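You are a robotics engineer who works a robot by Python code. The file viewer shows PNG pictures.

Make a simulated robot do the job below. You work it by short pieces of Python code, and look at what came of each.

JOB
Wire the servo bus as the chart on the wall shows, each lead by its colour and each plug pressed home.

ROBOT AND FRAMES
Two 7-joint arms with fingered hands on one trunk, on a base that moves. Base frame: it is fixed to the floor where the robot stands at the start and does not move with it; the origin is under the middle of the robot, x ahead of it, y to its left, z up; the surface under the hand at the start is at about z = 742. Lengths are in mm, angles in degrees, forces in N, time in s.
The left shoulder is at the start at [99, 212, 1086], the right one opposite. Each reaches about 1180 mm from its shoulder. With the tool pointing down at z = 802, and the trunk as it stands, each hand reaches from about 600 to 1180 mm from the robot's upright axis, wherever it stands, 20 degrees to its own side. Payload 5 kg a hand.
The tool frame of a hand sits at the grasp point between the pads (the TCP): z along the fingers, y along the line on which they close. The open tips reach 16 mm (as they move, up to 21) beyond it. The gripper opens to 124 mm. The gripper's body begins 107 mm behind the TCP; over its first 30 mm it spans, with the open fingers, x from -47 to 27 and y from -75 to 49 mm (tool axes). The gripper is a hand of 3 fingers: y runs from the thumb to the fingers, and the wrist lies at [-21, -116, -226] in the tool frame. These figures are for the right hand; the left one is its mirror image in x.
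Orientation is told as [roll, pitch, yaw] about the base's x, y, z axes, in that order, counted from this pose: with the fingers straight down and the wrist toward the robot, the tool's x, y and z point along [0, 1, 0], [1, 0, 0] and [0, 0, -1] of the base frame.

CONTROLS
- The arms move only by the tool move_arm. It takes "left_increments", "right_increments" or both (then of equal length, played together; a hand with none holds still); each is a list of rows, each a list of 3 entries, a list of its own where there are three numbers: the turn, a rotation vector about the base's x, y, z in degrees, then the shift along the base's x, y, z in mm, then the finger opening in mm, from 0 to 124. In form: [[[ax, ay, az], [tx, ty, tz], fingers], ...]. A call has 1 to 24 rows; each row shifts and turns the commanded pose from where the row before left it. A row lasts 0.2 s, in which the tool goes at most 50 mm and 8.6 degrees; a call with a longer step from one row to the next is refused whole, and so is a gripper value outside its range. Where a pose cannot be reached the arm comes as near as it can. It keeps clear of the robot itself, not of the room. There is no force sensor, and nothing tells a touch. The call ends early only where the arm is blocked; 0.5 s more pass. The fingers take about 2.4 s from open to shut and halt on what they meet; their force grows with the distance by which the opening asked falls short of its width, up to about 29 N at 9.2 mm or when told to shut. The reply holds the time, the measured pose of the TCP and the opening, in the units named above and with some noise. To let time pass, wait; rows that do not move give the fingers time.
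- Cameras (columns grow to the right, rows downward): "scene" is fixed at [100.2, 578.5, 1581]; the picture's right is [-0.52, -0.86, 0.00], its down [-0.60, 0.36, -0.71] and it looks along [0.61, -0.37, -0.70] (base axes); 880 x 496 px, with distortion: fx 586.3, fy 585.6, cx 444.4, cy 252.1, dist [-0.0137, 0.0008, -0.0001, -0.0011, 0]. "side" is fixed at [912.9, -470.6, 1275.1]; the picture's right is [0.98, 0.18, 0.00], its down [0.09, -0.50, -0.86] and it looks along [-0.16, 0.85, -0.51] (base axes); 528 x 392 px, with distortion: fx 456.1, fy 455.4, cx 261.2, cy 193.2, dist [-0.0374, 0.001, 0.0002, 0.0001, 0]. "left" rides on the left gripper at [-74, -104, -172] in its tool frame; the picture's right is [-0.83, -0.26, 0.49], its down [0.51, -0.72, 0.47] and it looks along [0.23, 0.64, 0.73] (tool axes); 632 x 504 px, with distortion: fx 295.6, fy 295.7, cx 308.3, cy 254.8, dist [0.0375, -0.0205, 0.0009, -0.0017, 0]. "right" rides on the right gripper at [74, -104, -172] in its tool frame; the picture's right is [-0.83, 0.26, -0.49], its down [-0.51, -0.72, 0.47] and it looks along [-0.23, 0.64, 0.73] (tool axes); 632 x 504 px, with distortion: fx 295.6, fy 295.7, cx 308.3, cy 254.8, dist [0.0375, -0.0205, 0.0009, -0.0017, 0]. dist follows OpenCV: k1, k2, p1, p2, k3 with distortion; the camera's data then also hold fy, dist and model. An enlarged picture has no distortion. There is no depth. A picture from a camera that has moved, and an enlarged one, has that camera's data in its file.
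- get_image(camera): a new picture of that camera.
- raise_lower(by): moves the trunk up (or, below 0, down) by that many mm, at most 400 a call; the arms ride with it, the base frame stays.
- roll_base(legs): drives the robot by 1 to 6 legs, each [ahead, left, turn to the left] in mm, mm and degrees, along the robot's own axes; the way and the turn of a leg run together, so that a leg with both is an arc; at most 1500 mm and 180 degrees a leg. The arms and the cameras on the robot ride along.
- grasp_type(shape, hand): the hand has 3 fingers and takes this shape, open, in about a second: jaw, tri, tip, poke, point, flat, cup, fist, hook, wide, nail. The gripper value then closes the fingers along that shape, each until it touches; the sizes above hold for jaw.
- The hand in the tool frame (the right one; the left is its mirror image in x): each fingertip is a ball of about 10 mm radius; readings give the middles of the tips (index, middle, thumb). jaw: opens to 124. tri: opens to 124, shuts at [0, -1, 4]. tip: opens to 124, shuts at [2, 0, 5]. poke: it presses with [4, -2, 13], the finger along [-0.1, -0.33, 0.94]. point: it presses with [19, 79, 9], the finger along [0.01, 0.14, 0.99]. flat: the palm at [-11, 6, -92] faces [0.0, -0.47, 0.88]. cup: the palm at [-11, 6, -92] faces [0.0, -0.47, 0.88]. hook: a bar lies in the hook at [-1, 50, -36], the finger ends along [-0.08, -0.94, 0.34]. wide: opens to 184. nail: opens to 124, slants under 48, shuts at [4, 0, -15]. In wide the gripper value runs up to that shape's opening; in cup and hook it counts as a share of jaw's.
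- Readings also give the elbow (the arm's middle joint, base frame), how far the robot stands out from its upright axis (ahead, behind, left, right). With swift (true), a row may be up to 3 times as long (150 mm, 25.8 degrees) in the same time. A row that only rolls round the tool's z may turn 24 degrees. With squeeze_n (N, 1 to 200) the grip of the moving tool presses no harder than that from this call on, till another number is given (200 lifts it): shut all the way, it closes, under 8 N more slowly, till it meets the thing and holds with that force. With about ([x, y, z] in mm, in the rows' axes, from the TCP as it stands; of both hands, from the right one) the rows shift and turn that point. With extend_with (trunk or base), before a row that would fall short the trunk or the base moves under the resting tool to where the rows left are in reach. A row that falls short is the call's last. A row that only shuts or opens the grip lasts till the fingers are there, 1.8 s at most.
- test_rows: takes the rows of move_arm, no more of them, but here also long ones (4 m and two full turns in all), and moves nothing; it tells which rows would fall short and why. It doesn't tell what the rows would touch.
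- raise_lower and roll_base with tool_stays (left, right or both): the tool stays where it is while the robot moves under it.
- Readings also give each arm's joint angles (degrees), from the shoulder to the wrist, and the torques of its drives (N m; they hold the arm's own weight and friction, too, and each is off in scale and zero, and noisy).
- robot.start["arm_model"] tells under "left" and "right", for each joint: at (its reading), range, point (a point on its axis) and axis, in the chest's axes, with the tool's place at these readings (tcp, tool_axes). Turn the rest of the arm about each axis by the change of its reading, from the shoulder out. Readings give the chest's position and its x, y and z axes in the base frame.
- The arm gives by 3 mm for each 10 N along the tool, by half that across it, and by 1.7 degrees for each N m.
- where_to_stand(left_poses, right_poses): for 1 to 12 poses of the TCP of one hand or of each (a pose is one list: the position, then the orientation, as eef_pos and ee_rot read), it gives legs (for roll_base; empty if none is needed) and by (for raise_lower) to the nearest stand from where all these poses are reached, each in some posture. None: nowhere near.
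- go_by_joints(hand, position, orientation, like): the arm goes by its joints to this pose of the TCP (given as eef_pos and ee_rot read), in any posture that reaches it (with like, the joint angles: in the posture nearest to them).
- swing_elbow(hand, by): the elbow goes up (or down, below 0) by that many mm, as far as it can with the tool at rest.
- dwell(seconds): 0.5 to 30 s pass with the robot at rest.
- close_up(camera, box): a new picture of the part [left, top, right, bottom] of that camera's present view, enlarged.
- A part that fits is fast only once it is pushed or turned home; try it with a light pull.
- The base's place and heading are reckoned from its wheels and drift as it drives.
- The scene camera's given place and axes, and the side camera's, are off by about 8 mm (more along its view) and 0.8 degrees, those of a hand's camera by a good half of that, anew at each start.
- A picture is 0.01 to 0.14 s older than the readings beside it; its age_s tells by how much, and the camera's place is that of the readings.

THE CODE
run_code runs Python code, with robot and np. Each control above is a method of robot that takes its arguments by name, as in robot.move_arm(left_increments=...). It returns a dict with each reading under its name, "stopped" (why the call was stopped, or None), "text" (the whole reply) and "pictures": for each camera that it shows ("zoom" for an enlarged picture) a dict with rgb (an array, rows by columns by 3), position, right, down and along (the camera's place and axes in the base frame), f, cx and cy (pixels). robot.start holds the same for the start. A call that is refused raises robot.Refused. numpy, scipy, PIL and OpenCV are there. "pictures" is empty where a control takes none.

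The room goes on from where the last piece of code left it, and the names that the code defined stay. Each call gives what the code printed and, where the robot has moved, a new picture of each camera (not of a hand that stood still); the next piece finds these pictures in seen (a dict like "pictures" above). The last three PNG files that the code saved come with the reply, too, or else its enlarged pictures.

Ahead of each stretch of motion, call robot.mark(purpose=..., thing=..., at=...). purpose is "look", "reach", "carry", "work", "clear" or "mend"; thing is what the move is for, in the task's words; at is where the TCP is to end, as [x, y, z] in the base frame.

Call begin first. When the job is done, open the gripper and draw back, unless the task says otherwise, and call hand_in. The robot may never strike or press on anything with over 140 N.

Request:
begin()

```text
The code runs in /workdir/runs/start0.
t: 0.0
left_eef_pos: [546.2, 631.7, 1000.5]
left_ee_rot: [0.0, 0.1, -0.1]
left_gripper_width: 123.8
left_shape: jaw
left_fingertips: [[-9.4, 72.3, 4.5], [15.4, 70.9, 4.7], [0.3, -71.9, 2.5]]
left_joint angles: [26.9, 68.3, 48.3, 112.8, 76.3, -95.6, 6.2]
left_joint torques: [12.87, 38.6, 12.08, 2.27, 0.22, 1.24, 0.0]
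left_elbow: [99.6, 663.0, 932.2]
right_eef_pos: [713.2, 69.0, 1001.7]
right_ee_rot: [-0.1, 0.0, -0.1]
right_gripper_width: 123.5
right_shape: jaw
right_fingertips: [[8.0, 70.9, 4.4], [-16.0, 72.3, 5.3], [0.1, -72.0, 1.7]]
right_joint angles: [111.6, 17.1, -55.4, 111.4, 45.2, -115.2, 68.1]
right_joint torques: [31.01, 1.24, 18.17, 5.13, -1.49, 0.58, 0.31]
right_elbow: [555.4, -323.5, 992.8]
trunk travel left (down, up): [-275.0, 288.0]
robot x, y, heading: [0.1, -0.9, 0.0]
stands out: [809.0, 297.0, 754.0, 408.0]
chest position: [82.3, -0.1, 1096.7]
chest axes: [[0.8074, 0.0, -0.59], [0.0, 1.0, 0.0], [0.59, 0.0, 0.8074]]
at 0 s; pictures: scene, right, left, side
```

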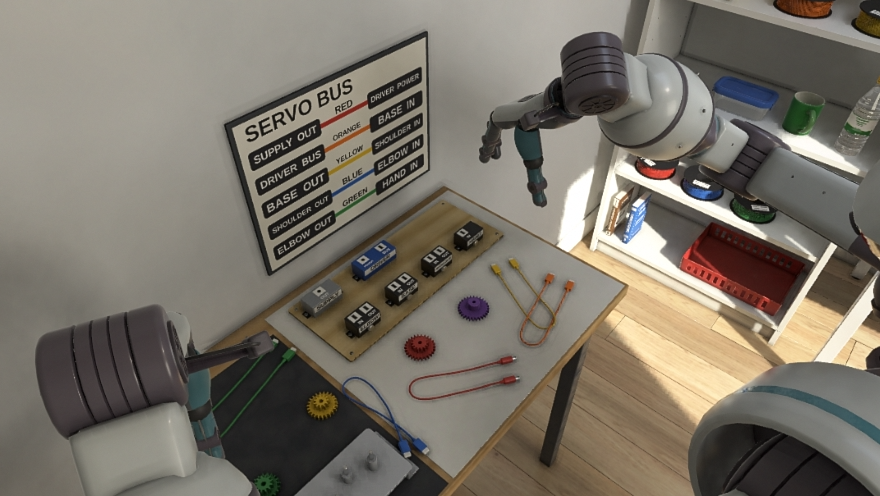

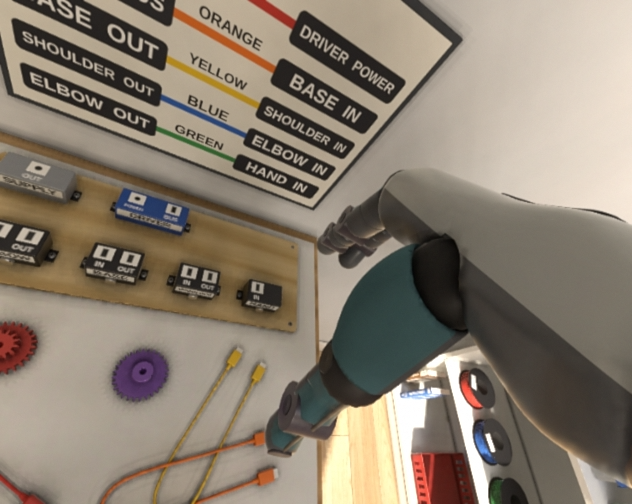

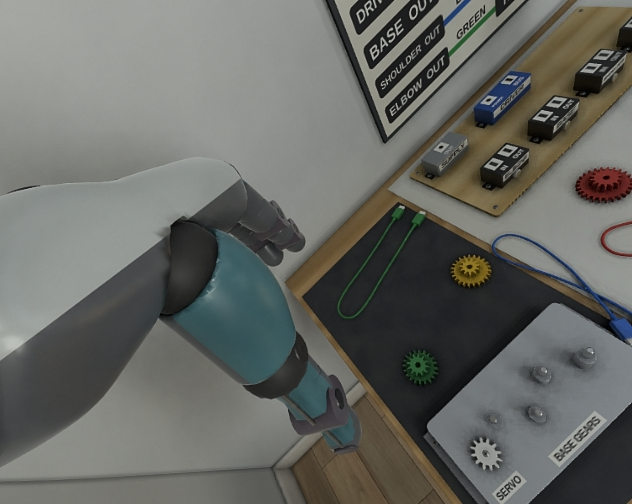

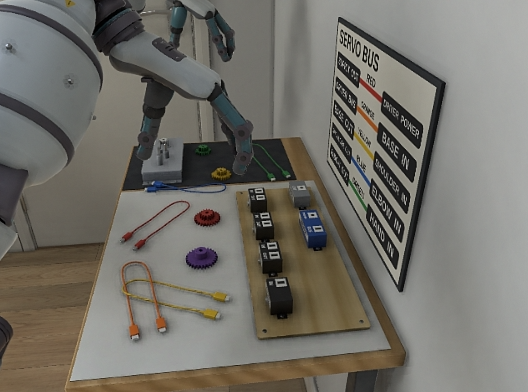

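```python
import numpy as np, cv2
from PIL import Image
print(robot.start.keys())
for k,v in robot.start['pictures'].items():
    print(k,{a:(b if a!='rgb' else b.shape) for a,b in v.items()})
print(robot.start['arm_model'])
def save(p,n): Image.fromarray(p['rgb'] if isinstance(p,dict) else p).save(n)
z1=robot.close_up(camera='scene',box=[280,200,510,370])
print(z1['text']); 
print({a:(b if a!='rgb' else b.shape) for a,b in z1['pictures']['zoom'].items()})
z2=robot.close_up(camera='right',box=[0,130,310,340])
z3=robot.close_up(camera='side',box=[220,160,380,340])
save(z1['pictures']['zoom'],'a.png');save(z2['pictures']['zoom'],'b.png');save(z3['pictures']['zoom'],'c.png')
```

```text
dict_keys(['stopped', 'text', 't', 'left_eef_pos', 'left_ee_rot', 'left_gripper_width', 'left_shape', 'left_fingertips', 'left_joint angles', 'left_joint torques', 'left_elbow', 'right_eef_pos', 'right_ee_rot', 'right_gripper_width', 'right_shape', 'right_fingertips', 'right_joint angles', 'right_joint torques', 'right_elbow', 'trunk travel left (down, up)', 'robot x, y, heading', 'stands out', 'chest position', 'chest axes', 'pictures', 'arm_model'])
scene {'position': array([ 100.2,  578.5, 1581. ]), 'right': array([-0.5172, -0.8559,  0.    ]), 'down': array([-0.603 ,  0.3644, -0.7097]), 'along': array([ 0.6074, -0.367 , -0.7045]), 'f': 586.3, 'cx': 444.4, 'cy': 252.1, 'fy': 585.6, 'dist': array([-0.0137,  0.0008, -0.0001, -0.0011,  0.    ]), 'model': 'radial', 'age_s': 0.038, 'rgb': (496, 880, 3)}
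right {'position': array([ 609.3,  142. , 1173.5]), 'right': array([ 0.2608, -0.8304,  0.4923]), 'down': array([-0.7224, -0.5061, -0.4712]), 'along': array([ 0.6404, -0.2327, -0.7319]), 'f': 295.6, 'cx': 308.3, 'cy': 254.8, 'fy': 295.7, 'dist': array([ 0.0375, -0.0205,  0.0009, -0.0017,  0.    ]), 'model': 'radial', 'age_s': 0.046, 'rgb': (504, 632, 3)}
left {'position': array([ 442.1,  559. , 1172. ]), 'right': array([-0.2624, -0.8304, -0.4915]), 'down': array([-0.7219,  0.5069, -0.4711]), 'along': array([ 0.6404,  0.2311, -0.7324]), 'f': 295.6, 'cx': 308.3, 'cy': 254.8, 'fy': 295.7, 'dist': array([ 0.0375, -0.0205,  0.0009, -0.0017,  0.    ]), 'model': 'radial', 'age_s': 0.021, 'rgb': (504, 632, 3)}
side {'position': array([ 912.9, -470.6, 1275.1]), 'right': array([0.9835, 0.1808, 0.    ]), 'down': array([ 0.0918, -0.4992, -0.8616]), 'along': array([-0.1558,  0.8474, -0.5076]), 'f': 456.1, 'cx': 261.2, 'cy': 193.2, 'fy': 455.4, 'dist': array([-0.0374,  0.001 ,  0.0002,  0.0001,  0.    ]), 'model': 'radial', 'age_s': 0.05, 'rgb': (392, 528, 3)}
{'left': {'at': [26.88, 68.34, 48.27, 112.83, 76.3, -95.59, 6.15], 'range': [[-66.0, 170.0], [-23.0, 147.0], [-147.0, 147.0], [2.0, 144.0], [-164.0, 164.0], [-115.0, 115.0], [-172.0, 172.0]], 'point': [[20.0, 128.0, 0.0], [20.0, 211.7, 0.0], [44.0, 345.1, -47.3], [109.9, 666.2, -124.5], [146.7, 685.8, 15.2], [204.7, 653.7, 308.1], [257.4, 653.7, 292.2]], 'axis': [[0.0, -1.0, 0.0], [0.8919, 0.0, 0.4522], [-0.1669, -0.9294, 0.3292], [0.9454, -0.2457, -0.2143], [-0.1934, 0.1067, -0.9753], [-0.0311, -0.9942, -0.1026], [-0.9571, 0.0, 0.2897]], 'slides': [False, False, False, False, False, False, False], 'tcp': [431.3, 632.4, 194.4], 'tool_axes': [[0.0, 1.0, 0.0], [0.8074, 0.0, 0.59], [0.59, 0.0, -0.8074]]}, 'right': {'at': [111.58, 17.06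, -55.41, 111.36, 45.18, -115.17, 68.1], 'range': [[-66.0, 170.0], [-23.0, 147.0], [-147.0, 147.0], [2.0, 144.0], [-164.0, 164.0], [-115.0, 115.0], [-172.0, 172.0]], 'point': [[20.0, -127.9, 0.0], [20.0, -211.7, 0.0], [147.6, -253.8, 50.5], [445.9, -323.8, 190.4], [432.1, -204.7, 273.3], [339.3, 47.5, 407.3], [391.9, 47.5, 391.4]], 'axis': [[0.0, -1.0, 0.0], [0.3678, 0.0, -0.9299], [0.889, -0.2934, 0.3516], [-0.4577, -0.5427, 0.7042], [-0.3091, 0.8398, 0.4463], [0.2687, -0.3731, 0.888], [0.9571, -0.0001, -0.2897]], 'slides': [False, False, False, False, False, False, False], 'tcp': [565.8, 68.8, 293.5], 'tool_axes': [[0.0001, 1.0, 0.0], [0.8074, -0.0001, 0.59], [0.59, -0.0001, -0.8074]]}}
2.92 times; it has an f, cx and cy of its own
{'position': array([ 100.2,  578.5, 1581. ]), 'right': array([-0.5172, -0.8559,  0.    ]), 'down': array([-0.603 ,  0.3644, -0.7097]), 'along': array([ 0.6074, -0.367 , -0.7045]), 'f': 1711.9, 'cx': 584.1, 'cy': 152.1, 'age_s': 0.038, 'rgb': (497, 880, 3)}
at 0 s; pictures: a.png, b.png, c.png
```

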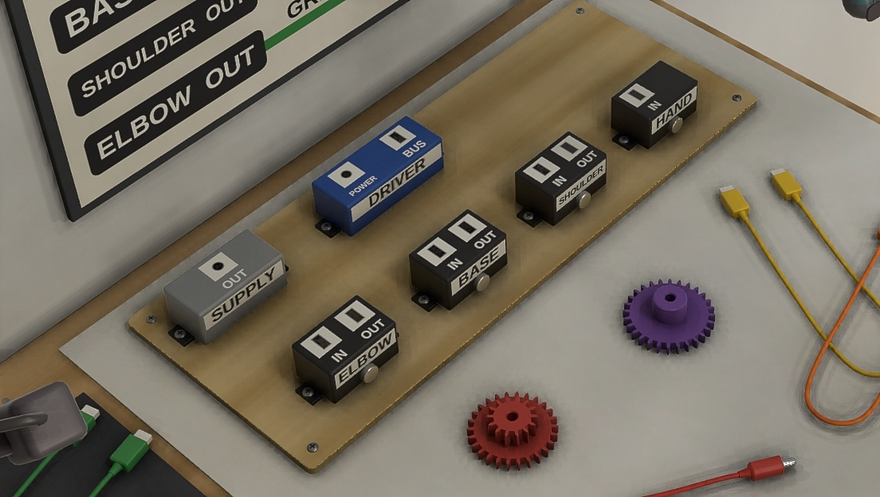

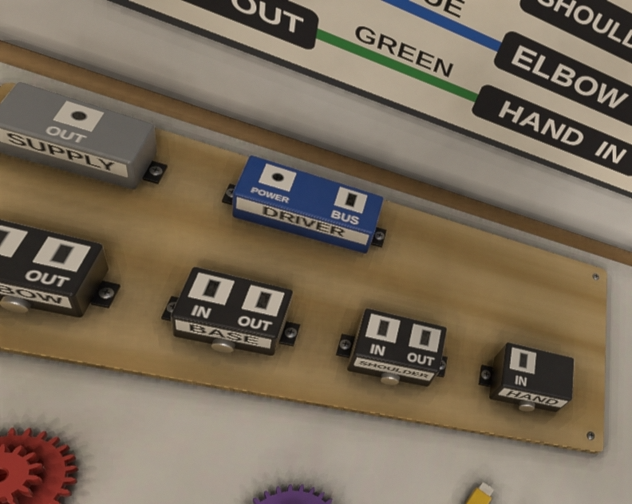

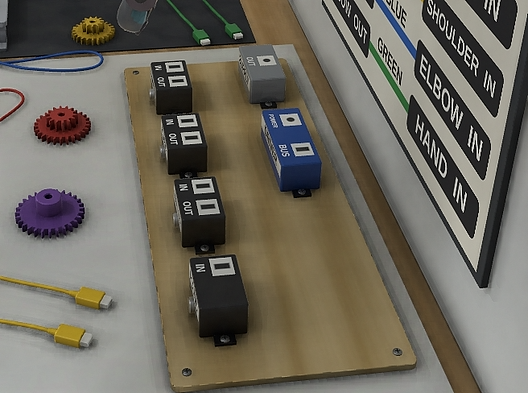

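```python
def zoom(cam,box,n=None):
    z=robot.close_up(camera=cam,box=box)['pictures']['zoom']
    if n: save(z,n)
    return z
za=zoom('scene',[440,240,620,400],'a.png')
zb=zoom('scene',[200,310,450,470],'b.png')
zc=zoom('scene',[220,20,450,280],'c.png')
```

```text
at 0 s; pictures: a.png, b.png, c.png
```

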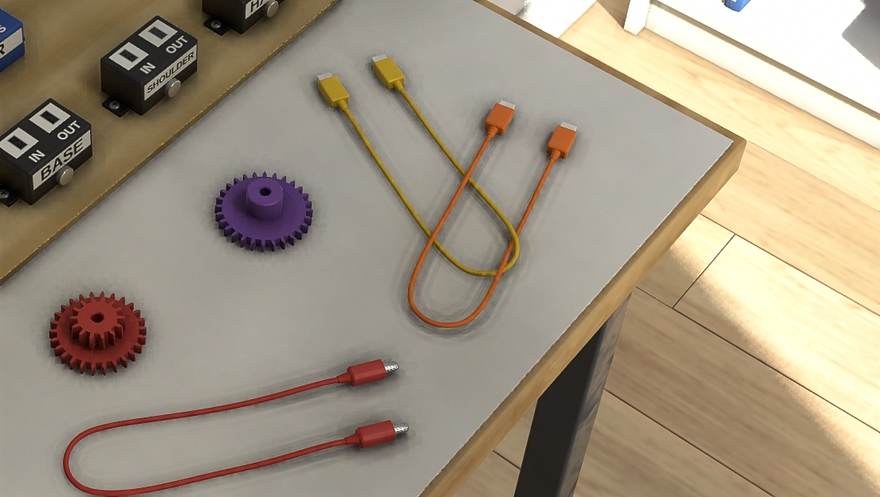

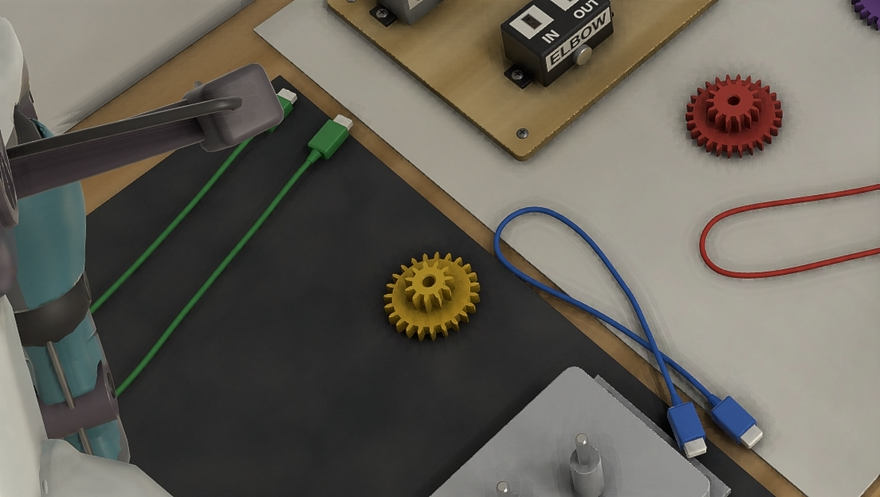

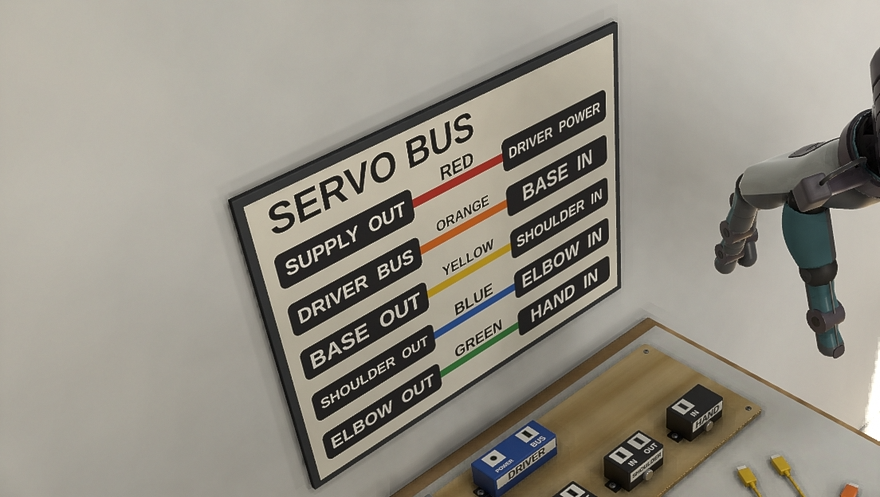

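```python
za=zoom('scene',[485,250,585,306],'a.png')
zb=zoom('side',[110,280,240,350],'b.png')
zc=zoom('right',[200,330,305,410],'c.png')
```

```text
at 0 s; pictures: a.png, b.png, c.png
```

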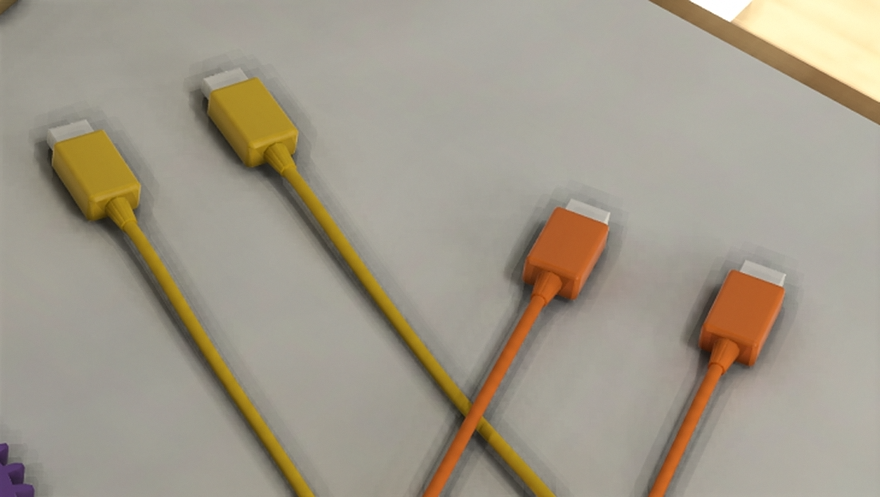

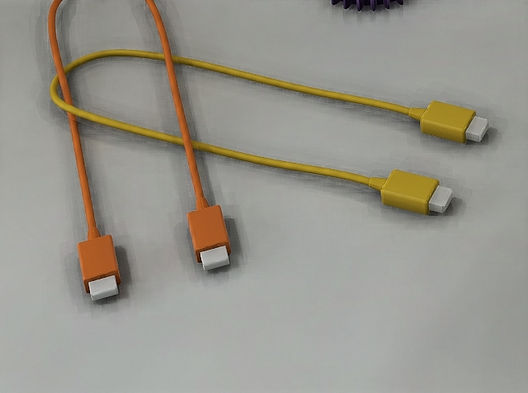

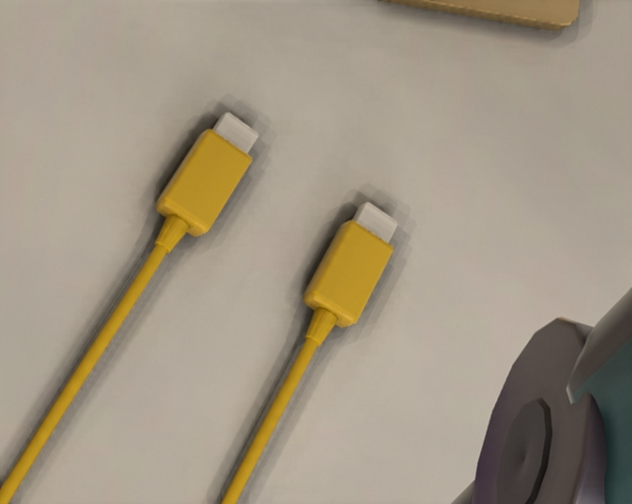

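```python
za=zoom('scene',[335,260,435,345],'a.png')
zb=zoom('left',[370,190,450,250],'b.png')
zc=zoom('right',[70,180,230,310],'c.png')
```

```text
at 0 s; pictures: a.png, b.png, c.png
```

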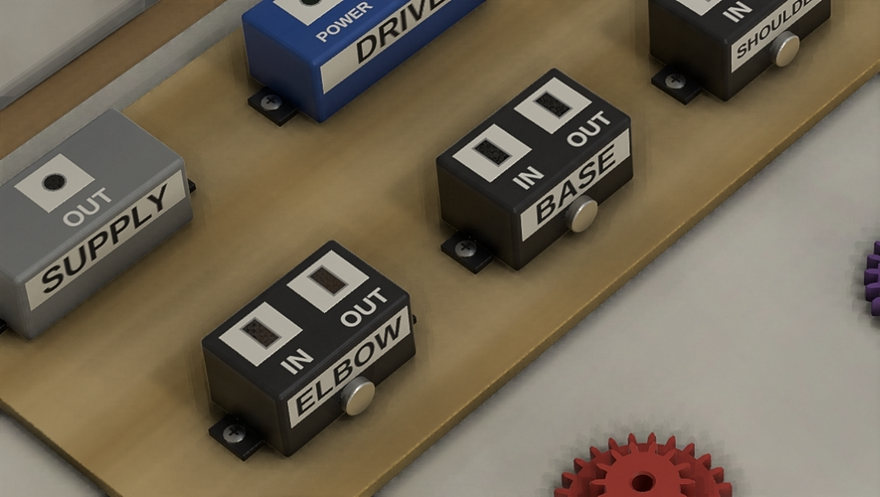

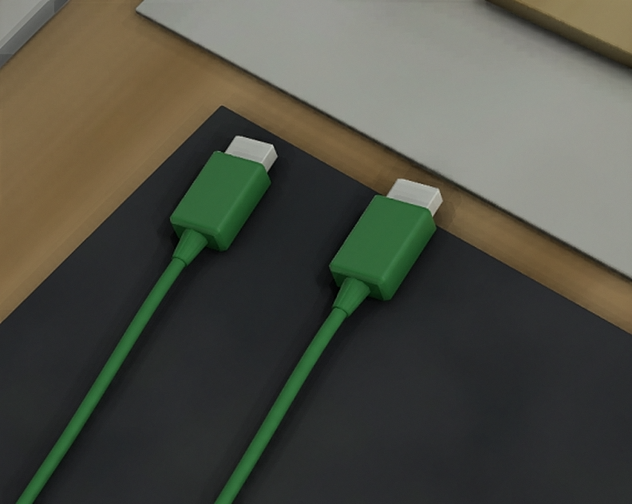

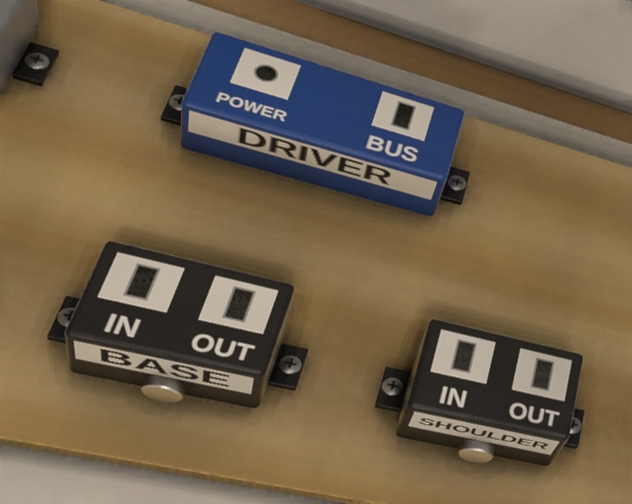

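```python
from scipy.spatial.transform import Rotation as Rot
from scipy.optimize import least_squares
def camR(p):
    R=np.array([p['right'],p['down'],p['along']],float).T
    u,s,vt=np.linalg.svd(R); return u@vt
def Kd(p):
    K=np.array([[p['f'],0,p['cx']],[0,p.get('fy',p['f']),p['cy']],[0,0,1.]])
    d=np.array(p.get('dist',np.zeros(5)),float)
    return K,d
def norm_pt(p,uv):
    K,d=Kd(p)
    x=cv2.undistortPoints(np.array(uv,float).reshape(-1,1,2),K,d).reshape(-1,2)
    return x
def ray(p,uv):
    x=norm_pt(p,uv)[0]; v=camR(p)@np.array([x[0],x[1],1.]); return np.array(p['position'],float),v/np.linalg.norm(v)
def proj(p,X):
    X=np.array(X,float).reshape(-1,3); K,d=Kd(p)
    Xc=(X-p['position'])@camR(p)
    return cv2.projectPoints(Xc,np.zeros(3),np.zeros(3),K,d)[0].reshape(-1,2)
def tri(rays):
    A=np.zeros((3,3));b=np.zeros(3)
    for o,v in rays:
        M=np.eye(3)-np.outer(v,v);A+=M;b+=M@o
    X=np.linalg.solve(A,b)
    return X,[float(np.linalg.norm((np.eye(3)-np.outer(v,v))@(X-o))) for o,v in rays]
def onz(p,uv,z):
    o,v=ray(p,uv); return o+v*(z-o[2])/v[2]
np.set_printoptions(precision=2,suppress=True,linewidth=160)
S0=robot.start['pictures']
def zz(cam,box): return robot.close_up(camera=cam,box=box)['pictures']['zoom']
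z1=z1 if 'rgb' in z1 else z1['pictures']['zoom']
z2=z2 if 'rgb' in z2 else z2['pictures']['zoom']
z3=z3 if 'rgb' in z3 else z3['pictures']['zoom']
pts={'sup':[(217,266),(79,116),(260,60)],'pow':[(346,174),(277,177),(290,119)],'bus':[(398,136),(351,200),(303,149)],
'ein':[(320,343),None,(175,68)],'eout':[(356,315),(60,254),(177,81)],'bin':[(435,252),(212,291),(188,121)],'bout':[(468,227),(261,300),(191,135)],
'sin':[(539,170),(382,328),(204,188)],'sout':[(569,147),(426,338),(207,207)],'hin':[(637,96),(523,360),(222,266)],
'scr1':[(580,11),(595,276),(397,352)],'scr2':[(737,98),(590,436),(187,372)]}
for k,v in pts.items():
    X,e=tri([ray(p,uv) for p,uv in zip((z1,z2,z3),v) if uv])
    print(k,X,np.round(e,1))
```

```text
sup [839.61 401.8  771.03] [ 7.7 10.1  5.6]
pow [875.87 295.81 769.88] [9.7 9.6 6.1]
bus [890.73 249.04 770.15] [10.3  9.9  6.2]
ein [748.73 378.23 767.75] [4.5 4.5]
eout [760.03 345.66 768.86] [7.1 7.2 6. ]
bin [782.72 276.71 767.61] [8.4 9.3 7.3]
bout [789.72 249.93 771.05] [9.2 9.1 7.1]
sin [813.42 180.93 767.56] [ 9.9 10.3  6.2]
sout [820.37 152.9  770.37] [10.8 11.1  6.1]
hin [841.45  85.02 770.67] [12.4 12.1  6.1]
scr1 [973.14  52.36 741.  ] [13.7 12.9  5.1]
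scr2 [828.22   6.1  741.27] [12.5 12.5  5.7]
at 0 s; pictures: none, as the robot has not moved
```

```python
za=zoom('scene',[465,110,575,215],'a.png')
zb=zoom('side',[125,80,270,185],'b.png')
zc=zoom('right',[250,190,420,470],'c.png')
```

```text
at 0 s; pictures: a.png, b.png, c.png
```

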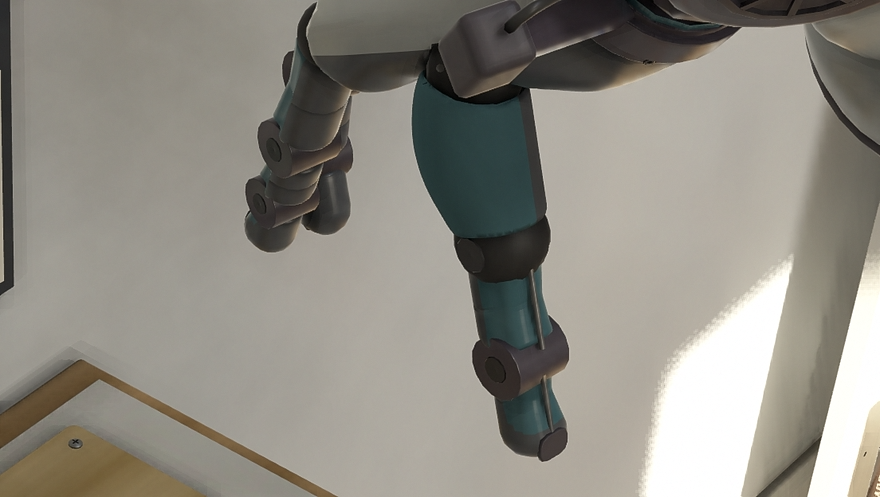

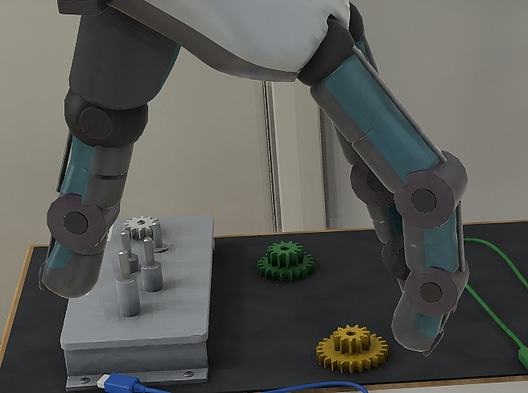

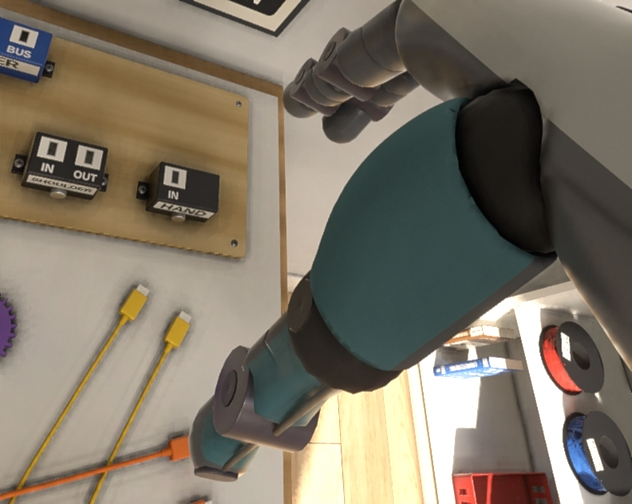

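```python
import time
SZ={'scene':(880,496),'side':(528,392),'left':(632,504),'right':(632,504)}
def zoom_at(cam,uv,k=6):
    W,H=SZ[cam]; w,h=W/k,H/k
    l=min(max(uv[0]-w/2,0),W-w); t=min(max(uv[1]-h/2,0),H-h)
    return robot.close_up(camera=cam,box=[float(l),float(t),float(l+w),float(t+h)])['pictures']['zoom']
def sheet(ims,cols=4,labels=None):
    h=max(i.shape[0] for i in ims); w=max(i.shape[1] for i in ims)
    rows=(len(ims)+cols-1)//cols
    out=np.zeros((rows*h,cols*w,3),np.uint8)
    for n,i in enumerate(ims):
        r,c=divmod(n,cols); out[r*h:r*h+i.shape[0],c*w:c*w+i.shape[1]]=i
        if labels: cv2.putText(out,str(labels[n]),(c*w+3,r*h+14),0,0.45,(255,0,255),1)
    return out
# rough pixel positions in the full pictures
def z2full(z,full,uv):
    o,v=ray(z,uv); return proj(full,o+v*500)[0]
rough={}
for k,v in pts.items():
    for cam,p,uv in zip(('scene','right','side'),(z1,z2,z3),v):
        if uv: rough[(k,cam)]=z2full(p,S0[cam],uv)
rough[('ein','right')]=np.array([3.,230])
for k,uv in {'sup':(443,146),'pow':(489,101),'bus':(512,81),'ein':(497,161),'eout':(511,150),'bin':(548,112),'bout':(560,102),'sin':(596,66),'sout':(605,57)}.items(): rough[(k,'left')]=np.array(uv,float)
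t0=time.time()
Z={}
for (k,cam),uv in rough.items():
    if (k,cam)==('ein','right'): continue
    Z[(k,cam)]=zoom_at(cam,uv)
print(time.time()-t0)
def crop(z,uv,r):
    u,v=int(round(uv[0])),int(round(uv[1]))
    im=cv2.copyMakeBorder(z['rgb'],r,r,r,r,cv2.BORDER_CONSTANT)
    return im[v:v+2*r,u:u+2*r].copy()
ims=[];lab=[]
for (k,cam),z in Z.items():
    uv=z2full(S0[cam],z,rough[(k,cam)])
    ims.append(crop(z,uv,75));lab.append(k+' '+cam)
save(sheet(ims,9,lab),'a.png')
```

```text
42.07221984863281
at 0 s; pictures: a.png
```

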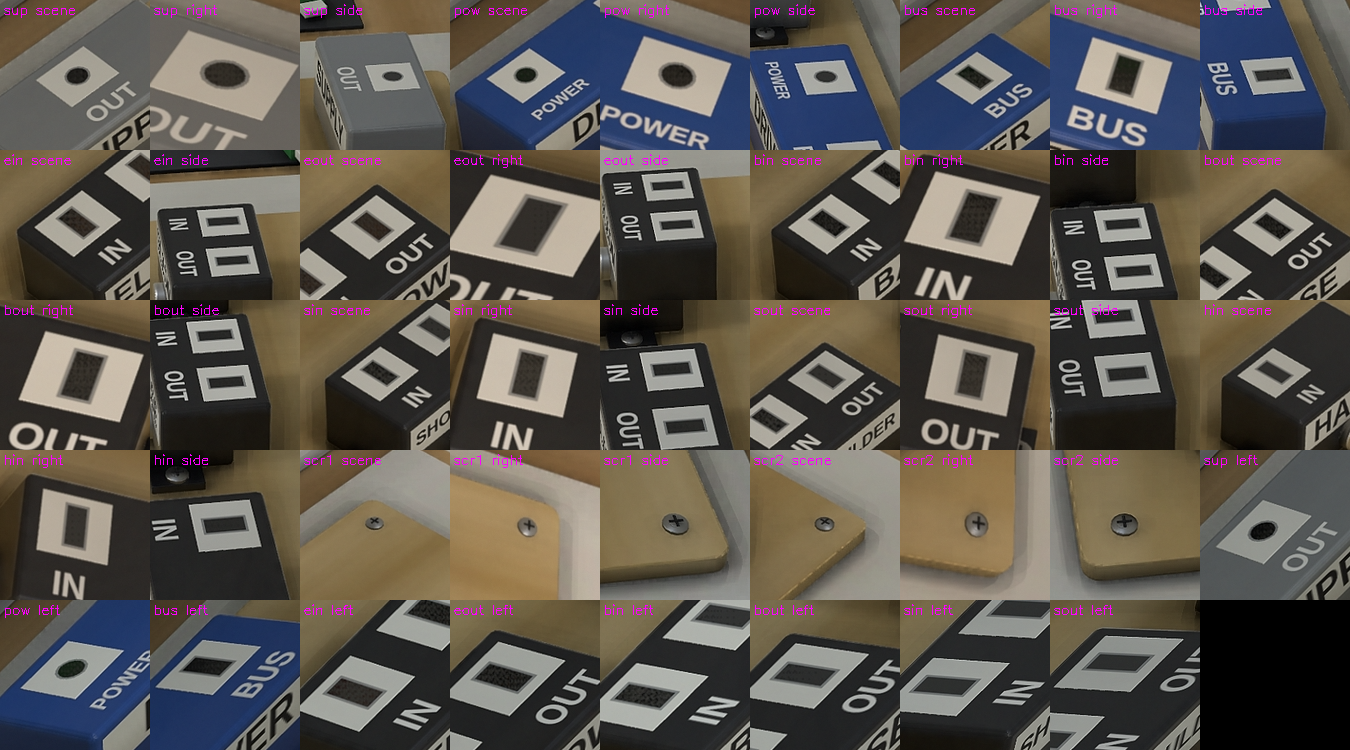

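```python
from scipy import ndimage as ndi
def refine_edge(g,p0,p1,w=4,n=24,sign=0,trim=0.15):
    p0=np.array(p0,float);p1=np.array(p1,float);d=p1-p0;L=np.linalg.norm(d);d/=L;nn=np.array([-d[1],d[0]])
    ts=np.linspace(trim,1-trim,n); ss=np.arange(-w,w+.01,0.25)
    P=p0+ts[:,None,None]*L*d+ss[None,:,None]*nn
    V=ndi.map_coordinates(g,[P[...,1],P[...,0]],order=1,mode='nearest')
    G=np.gradient(ndi.gaussian_filter1d(V,2,axis=1),axis=1)
    if sign==0: sign=np.sign(G.sum())
    G=np.maximum(G*sign,0); G=np.maximum(G-0.4*G.max(1,keepdims=True),0)
    s=(G*ss).sum(1)/(G.sum(1)+1e-9)
    A=np.polyfit(ts,s,1)
    for _ in range(2):
        r=s-np.polyval(A,ts); m=np.abs(r)<max(0.3,2*np.std(r)); A=np.polyfit(ts[m],s[m],1)
    return p0+np.polyval(A,0)*nn,p1+np.polyval(A,1)*nn
def isect(a,b):
    h=lambda p:np.r_[p,1]
    x=np.cross(np.cross(h(a[0]),h(a[1])),np.cross(h(b[0]),h(b[1]))); return x[:2]/x[2]
def plate(z,uv,r=110):
    g=z['rgb'].astype(float).min(2)
    u,v=int(uv[0]),int(uv[1]); 
    loc=g[max(v-25,0):v+25,max(u-25,0):u+25]; hi=np.percentile(loc,85)
    m=g>hi*0.78
    m=ndi.binary_opening(ndi.binary_fill_holes(m),iterations=3)
    L,n=ndi.label(m); l=L[v,u]
    if l==0: return None
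    c=max(cv2.findContours((L==l).astype(np.uint8),cv2.RETR_EXTERNAL,cv2.CHAIN_APPROX_NONE)[0],key=len)
    c=cv2.convexHull(c)
    for e in np.arange(1,20,.5):
        q=cv2.approxPolyDP(c,e,True)
        if len(q)==4: break
    q=q.reshape(-1,2).astype(float)
    if len(q)!=4: return None
    for w in (6,3):
        E=[refine_edge(g,q[i],q[(i+1)%4],w=w) for i in range(4)]
        q=np.array([isect(E[i-1],E[i]) for i in range(4)])
    # order by world direction
    W=np.array([onz(z,p,770) for p in q]); c=W.mean(0)
    ang=(np.degrees(np.arctan2(W[:,1]-c[1],W[:,0]-c[0]))-16)%360
    return q[np.argsort(ang)]
Q={};ims=[];lab=[]
for (k,cam),z in Z.items():
    if k.startswith('scr'): continue
    uv=z2full(S0[cam],z,rough[(k,cam)])
    q=plate(z,uv)
    if q is None: print('fail',k,cam); continue
    Q[(k,cam)]=q
    zc={'rgb':z['rgb'].copy()}
    for p in q: cv2.circle(zc['rgb'],tuple(np.round(p).astype(int).tolist()),2,(255,0,0),-1)
    ims.append(crop(zc,uv,75));lab.append(k+' '+cam)
save(sheet(ims,9,lab),'a.png')
```

```text
at 0 s; pictures: a.png
```

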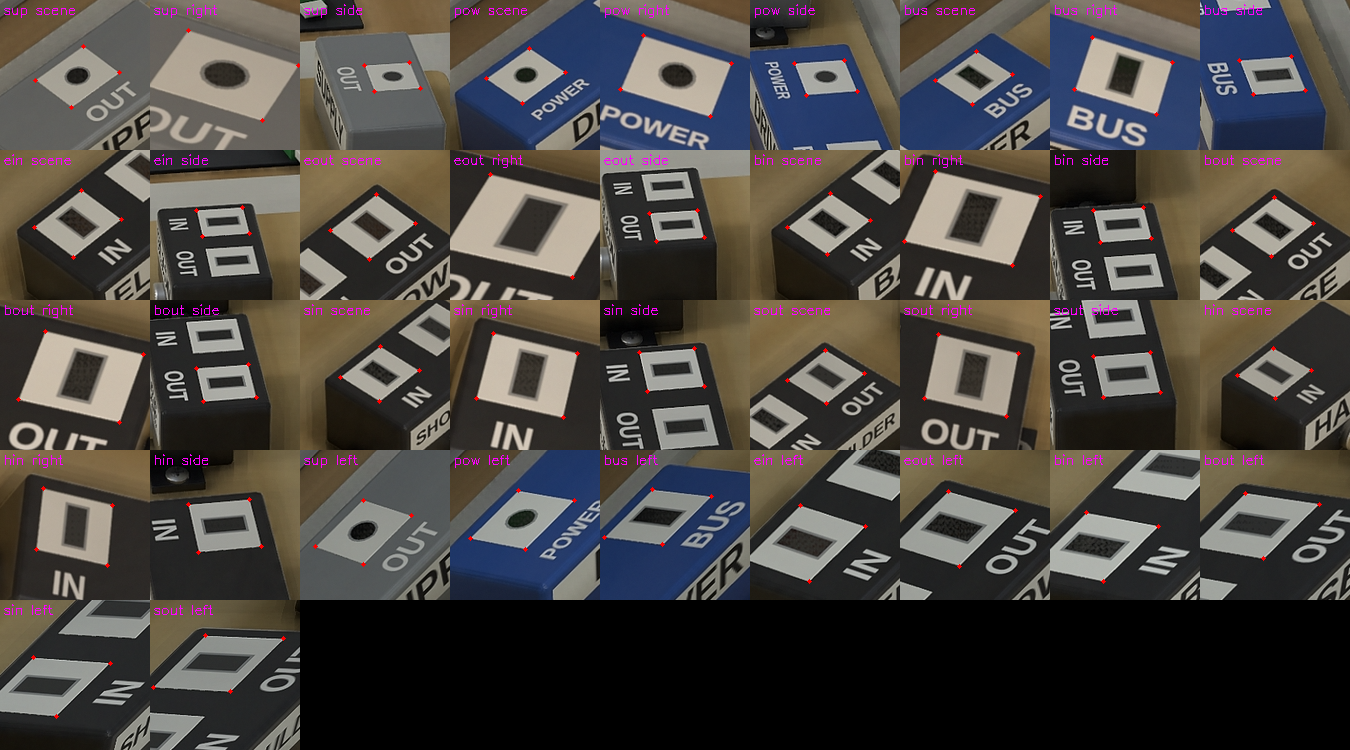

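```python
ex={('cTL','scene'):(232,127),('cTR','scene'):(425,37),('cBR','scene'):(426,169),('cBL','scene'):(272,268),
('cTL','side'):(341,22),('cTR','side'):(437,86),('cBR','side'):(398,282),('cBL','side'):(330,161),
('cTR','right'):(453,44),('cBR','right'):(311,203),('cBL','right'):(13,92),('cBL','left'):(386,135),
('m1','scene'):(267,319),('m1','left'):(388,190),('m1','side'):(314,181),
('m2','scene'):(441,191),('m2','side'):(392,349),('m2','right'):(314,245),
('m3','scene'):(623,285),('m3','side'):(70,381),
('gy','scene'):(322,401),('gy','side'):(221,171),('gy','left'):(472,266),
('gr','scene'):(419,343),('gr','side'):(207,212),('gr','left'):(605,176),('gr','right'):(5,346),
('gp','scene'):(474,301),('gp','side'):(201,250),('gp','right'):(142,372),
('gg','scene'):(265,481),('gg','side'):(204,146),('gg','left'):(420,365),
('scr3','scene'):(351,353),('scr3','left'):(496,207),('scr3','side'):(241,193)}
ims=[];lab=[];EXC={}
for (k,cam),uv in ex.items():
    z=Z[(k,cam)]=zoom_at(cam,uv)
    c=np.round(z2full(S0[cam],z,uv)); EXC[(k,cam)]=c
    im=crop(z,c,75)
    ims.append(im);lab.append(k+' '+cam)
save(sheet(ims,9,lab),'a.png')
```

```text
at 0 s; pictures: a.png
```

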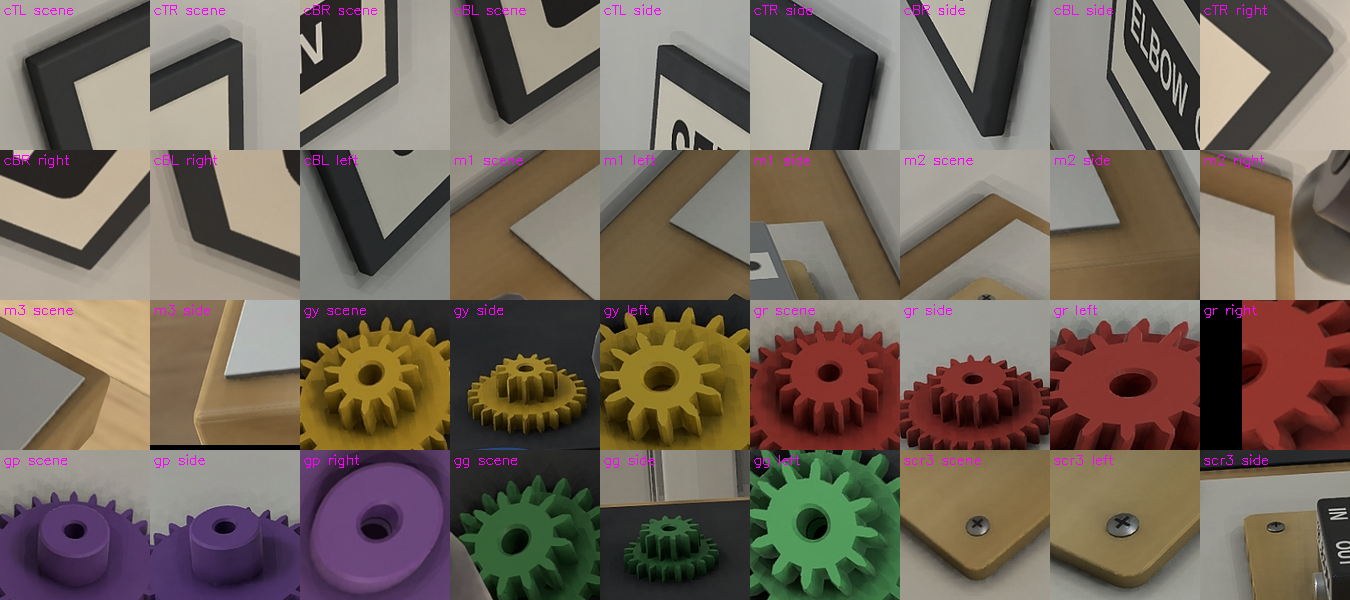

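```python
clk={('cTL','scene'):(74,82),('cTR','scene'):(228,75),('cBR','scene'):(386,78),('cBL','scene'):(519,90),('cTL','side'):(663,78),('cTR','side'):(822,84),('cBR','side'):(972,93),('cBL','side'):(1112,72),('cTR','right'):(1271,72),
('cBR','right'):(82,250),('cBL','right'):(230,232),('cBL','left'):(384,240),('m1','scene'):(510,229),('m1','left'):(669,220),('m1','side'):(823,222),('m2','scene'):(1016,219),('m2','side'):(1119,222),('m2','right'):(1275,215),
('m3','scene'):(84,377),('m3','side'):(225,375),('gy','scene'):(370,373),('gy','side'):(526,368),('gy','left'):(660,376),('gr','scene'):(829,371),('gr','side'):(973,378),('gr','left'):(1132,382),
('gp','scene'):(74,529),('gp','side'):(225,526),('gp','right'):(379,521),('gg','scene'):(516,539),('gg','side'):(669,528),('gg','left'):(812,523),('scr3','scene'):(977,524),('scr3','left'):(1123,523),('scr3','side'):(1276,526)}
OBS=[] # (point, view, normalized xy, sigma rad)
def addobs(name,view,z,uv,sig=1.0):
    OBS.append((name,view,np.array([(uv[0]-z['cx'])/z['f'],(uv[1]-z['cy'])/z['f']]),sig/z['f']))
for (k,cam),uv in clk.items():
    z=Z[(k,cam)]; p=EXC[(k,cam)]+np.array([uv[0]%150,uv[1]%150])-75
    addobs(k,cam+'0',z,p,1.0 if k[0] in 'cm' else 1.5)
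for (k,cam),q in Q.items():
    for i in range(4): addobs(k+str(i),cam+'0',Z[(k,cam)],q[i],0.6)
for k,cam,uv in [('scr1','scene',(375,522)),('scr1','right',(526,526)),('scr1','side',(675,522)),('scr2','scene',(824,523)),('scr2','right',(976,523)),('scr2','side',(1124,523))]:
    z=Z[(k,cam)]; c=np.round(z2full(S0[cam],z,rough[(k,cam)])); addobs(k,cam+'0',z,c+np.array([uv[0]%150,uv[1]%150])-75,1.5)
VIEWS={c+'0':(c,np.array(S0[c]['position'],float),camR(S0[c])) for c in S0}
for k in [('sup','scene'),('sup','side'),('sup','right'),('sup','left')]: print(Z[k]['position'],Z[k]['f'],Z[k]['cx'],Z[k]['cy'],Z[k]['right'])
CAMS=['scene','side','left','right']
def bundle(extra=None,verbose=True):
    names=sorted({o[0] for o in OBS}); names=[n for n in names if len({o[1] for o in OBS if o[0]==n})>1]
    obs=[o for o in OBS if o[0] in names]
    ni={n:i for i,n in enumerate(names)}; vs=list(VIEWS); vi={v:i for i,v in enumerate(vs)}
    X0=[]
    for n in names:
        rs=[]
        for o in obs:
            if o[0]==n:
                _,p,R=VIEWS[o[1]]; v=R@np.r_[o[2],1]; rs.append((p,v/np.linalg.norm(v)))
        X0.append(tri(rs)[0])
    oi=np.array([ni[o[0]] for o in obs]); ov=np.array([vi[o[1]] for o in obs]); oxy=np.array([o[2] for o in obs]); os_=np.array([o[3] for o in obs])
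    nv=len(vs)
    def unpack(x): return x[:24].reshape(4,6),x[24:24+6*nv].reshape(nv,6),x[24+6*nv:].reshape(-1,3)
    def poses(C,D):
        Ps=[];Rs=[]
        for j,v in enumerate(vs):
            cam,p,R=VIEWS[v]; c=C[CAMS.index(cam)]+D[j]
            Ps.append(p+R@c[:3]); Rs.append(R@Rot.from_rotvec(np.radians(c[3:])).as_matrix())
        return np.array(Ps),np.array(Rs)
    def f(x):
        C,D,X=unpack(x); Ps,Rs=poses(C,D)
        Xc=np.einsum('ni,nij->nj',X[oi]-Ps[ov],Rs[ov])
        r=((Xc[:,:2]/Xc[:,2:]-oxy)/os_[:,None]).ravel()
        r=np.sign(r)*np.sqrt(2*4*(np.sqrt(1+r*r/4)-1))
        pr=np.array([[5,5,8,.5,.5,.5]]*2+[[2.7,2.7,4,.28,.28,.28]]*2)
        dp=np.array([[.01,.01,.01,.001,.001,.001] if VIEWS[v][0] in('scene','side') else [.3,.3,.3,.08,.08,.08] for v in vs])
        out=[r,(C/pr).ravel(),(D/dp).ravel()]
        if extra: out.append(extra(dict(zip(names,X))))
        return np.concatenate(out)
    s=least_squares(f,np.r_[np.zeros(24+6*nv),np.ravel(X0)],x_scale='jac')
    C,D,X=unpack(s.x)
    r=s.fun[:2*len(obs)].reshape(-1,2)
    if verbose:
        print('rms',np.sqrt((r**2).mean())); print(C)
        for v in vs: print(v,'rms %.2f'%np.sqrt((r[ov==vi[v]]**2).mean()),D[vi[v]])
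        print([(obs[i][0],obs[i][1],r[i].round(1).tolist()) for i in np.where(np.abs(r).max(1)>2.5)[0]])
    return dict(zip(CAMS,C)),dict(zip(names,X)),s
SOCK=['sup','pow','bus','ein','eout','bin','bout','sin','sout','hin']
def level(P):
    z=np.array([np.mean([P[k+str(i)][2] for i in range(4)]) for k in SOCK[3:]])
    zs=np.array([P[k][2] for k in('scr1','scr2','scr3')]); zm=np.array([P[k][2] for k in('m1','m2','m3')])
    return np.r_[(z-z.mean())/0.15,(zs-zs.mean())/0.5,(zm-zm.mean())/0.5]
CAL,PT,sol=bundle(level)
for k in SOCK:
    q=np.array([PT[k+str(i)] for i in range(4)]); e1=(q[0]-q[1]+q[3]-q[2])/2; e2=(q[0]-q[3]+q[1]-q[2])/2
    print(k,q.mean(0),np.linalg.norm(e1).round(2),np.linalg.norm(e2).round(2),np.degrees(np.arctan2(e1[1],e1[0])).round(2),np.degrees(np.arctan2(e2[1],e2[0])).round(2))
for k in PT:
    if k[:-1] not in SOCK: print(k,PT[k])
```

```text
[ 100.2  578.5 1581. ] 3514.0 1194.0 14.4 [-0.52 -0.86  0.  ]
[ 912.9 -470.6 1275.1] 2731.3 40.1 230.2 [0.98 0.18 0.  ]
[ 609.3  142.  1173.5] 1803.0 1845.6 772.1 [ 0.26 -0.83  0.49]
[ 442.1  559.  1172. ] 1786.8 -491.9 904.5 [-0.26 -0.83 -0.49]
rms 0.40015471818646864
[[ 2.93 -1.26  1.42  0.95  0.26 -0.25]
 [-0.03  0.25 -8.16  0.01 -0.28 -0.06]
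 [ 1.84  0.65 -0.49  0.64 -0.03  0.09]
 [-1.97 -2.53 -0.82 -0.26 -0.12 -0.23]]
scene0 rms 0.64 [ 0. -0.  0.  0.  0. -0.]
right0 rms 0.28 [-0.02 -0.03 -0.   -0.02 -0.01 -0.02]
left0 rms 0.24 [ 0.02  0.01 -0.    0.05 -0.    0.01]
side0 rms 0.24 [-0.  0. -0.  0. -0. -0.]
[('cBL', 'scene0', [4.4, 3.9])]
sup [839.12 391.71 781.55] 16.86 18.85 17.78 107.96
pow [872.76 286.91 781.53] 16.98 18.96 17.83 107.95
bus [887.29 241.55 781.53] 17.02 18.95 17.85 107.89
ein [749.78 362.06 781.61] 16.93 18.98 17.93 107.92
eout [758.26 335.62 781.55] 16.97 18.93 17.77 107.93
bin [780.06 267.55 781.54] 16.96 18.95 17.82 107.85
bout [788.55 241.1  781.56] 16.98 18.94 17.84 107.83
sin [810.36 173.09 781.56] 16.98 18.96 17.89 107.76
sout [818.82 146.65 781.57] 16.96 18.95 17.83 107.86
hin [840.66  78.65 781.49] 16.96 18.98 17.86 107.79
cBL [889.9  455.06 822.29]
cBR [1016.54   57.91  822.7 ]
cTL [ 890.7   454.56 1119.57]
cTR [1016.76   57.81 1120.35]
gg [549.87 598.45 763.39]
gp [681.96 154.08 767.29]
gr [654.35 283.86 763.58]
gy [634.18 475.4  763.26]
m1 [858.53 496.36 745.04]
m2 [1015.69    5.91  745.34]
m3 [ 582.02 -133.26  745.32]
scr1 [971.8   46.01 752.42]
scr2 [828.5   -0.03 752.4 ]
scr3 [702.64 392.5  752.56]
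at 0 s; pictures: none, as the robot has not moved
```

```python
def fix(p,cam):
    c=CAL[cam];R=camR(p);q=dict(p)
    q['position']=np.array(p['position'],float)+R@c[:3]; R2=R@Rot.from_rotvec(np.radians(c[3:])).as_matrix()
    q['right'],q['down'],q['along']=R2.T; q['cam']=cam
    return q
def look(cam,X,k=6,full=None):
    if full is None: full=CUR[cam]
    uv=proj(fix(full,cam),X)[0]
    return fix(zoom_at(cam,uv,k),cam)
CUR=dict(S0)
def ortho(p,c,ex,ey,w,h,s):
    # picture of the plane through c; ex right, ey up; s px per mm
    u,v=np.meshgrid((np.arange(int(w*s))-w*s/2)/s,-(np.arange(int(h*s))-h*s/2)/s)
    X=np.array(c,float)+u[...,None]*np.array(ex,float)+v[...,None]*np.array(ey,float)
    uv=proj(p,X.reshape(-1,3)).reshape(u.shape+(2,)).astype(np.float32)
    return cv2.remap(p['rgb'],uv[...,0],uv[...,1],cv2.INTER_CUBIC)
F0={c:fix(S0[c],c) for c in S0}
o=ortho(F0['scene'],[720,300,749],[0,-1,0],[1,0,0],900,640,1.4)
for y in range(-100,750,100):
    u=int((300-y)*1.4+630); cv2.line(o,(u,0),(u,o.shape[0]),(0,255,255),1); cv2.putText(o,str(y),(u+2,12),0,.45,(255,0,255),1)
for x in range(500,1050,100):
    v=int((720-x)*1.4+448); cv2.line(o,(0,v),(o.shape[1],v),(0,255,255),1); cv2.putText(o,str(x),(2,v-2),0,.45,(255,0,255),1)
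save(o,'a.png')
SC={k:np.mean([PT[k+str(i)] for i in range(4)],0) for k in SOCK}
BY=np.radians(17.86); bx=np.array([np.cos(BY),np.sin(BY),0]); by=np.array([-np.sin(BY),np.cos(BY),0]); up=np.array([0,0,1.])
ims=[ortho(fix(Z[(k,c)],c),SC[k],-by,bx,20,20,15) for k,c in [('bin','right'),('eout','right'),('sup','right'),('pow','right'),('bus','right'),('sin','right'),('bin','scene'),('bin','side')]]
save(sheet(ims,4),'b.png')
```

```text
at 0 s; pictures: a.png, b.png
```

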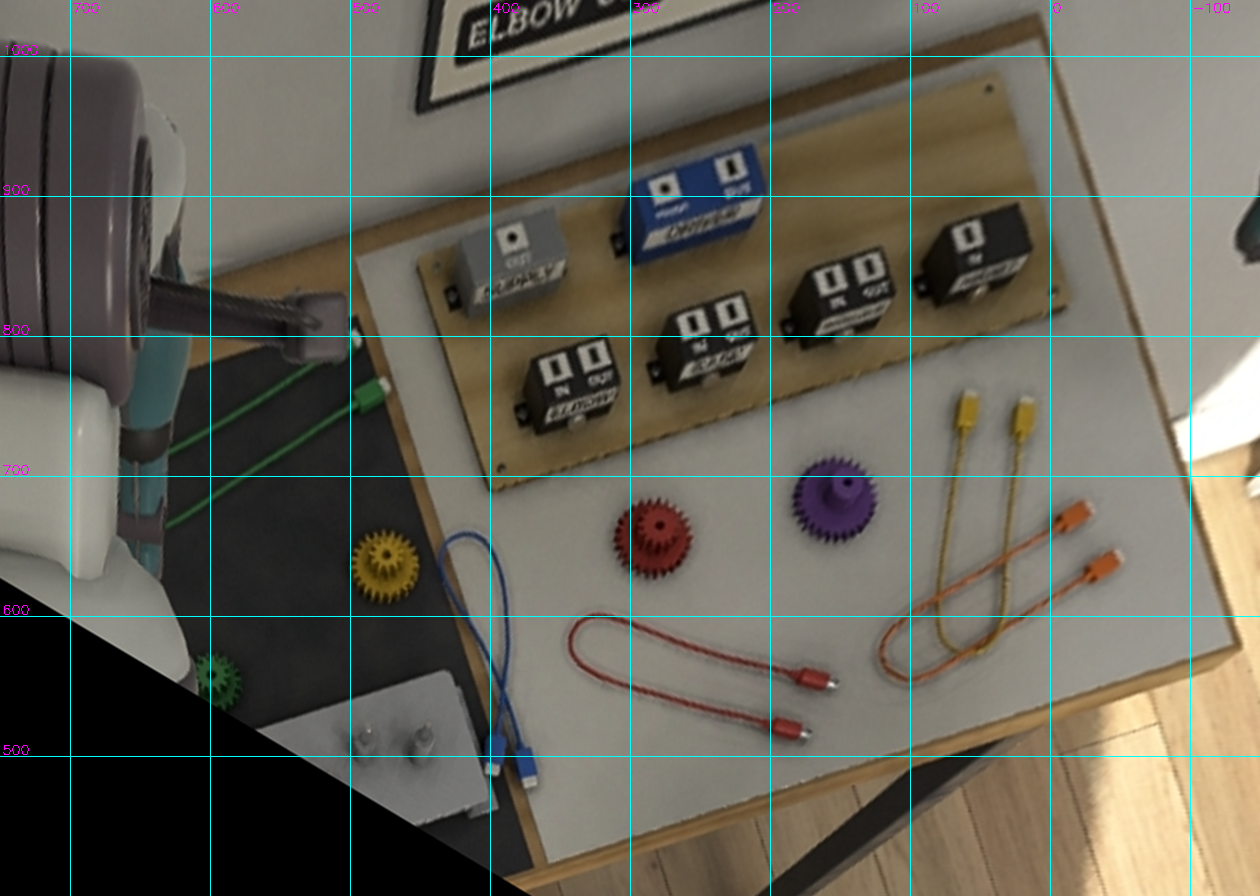

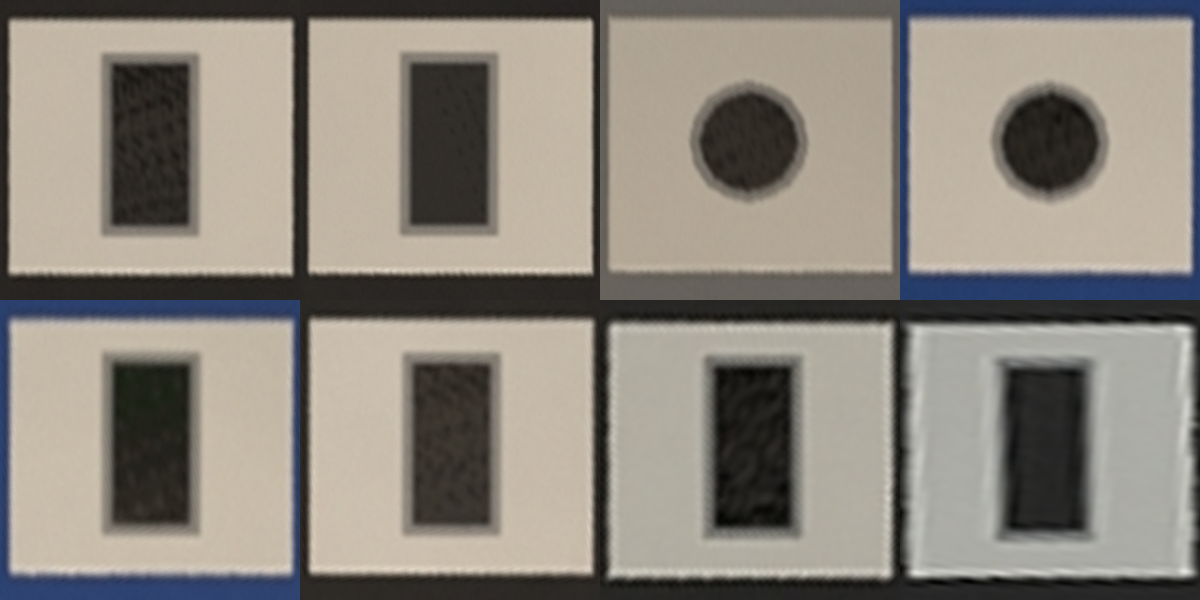

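```python
PL0={'y1':(745,59),'y2':(740,19),'o1':(670,-15),'o2':(635,-37),'r1':(555,170),'r2':(520,188),'b1':(495,374),'b2':(505,397),'g1':(755,486),'g2':(790,507)}
ZP={}
ims=[];lab=[]
for k,xy in PL0.items():
    X=np.array([*xy,749.])
    for cam in CAMS:
        uv=proj(F0[cam],X)[0]; W,H=SZ[cam]
        if (X-F0[cam]['position'])@F0[cam]['along']>50 and 5<uv[0]<W-5 and 5<uv[1]<H-5:
            z=ZP[(k,cam)]=look(cam,X)
            ims.append(crop(z,proj(z,X)[0],100));lab.append(k+' '+cam)
save(sheet(ims,7,lab),'a.png')
```

```text
at 0 s; pictures: a.png
```

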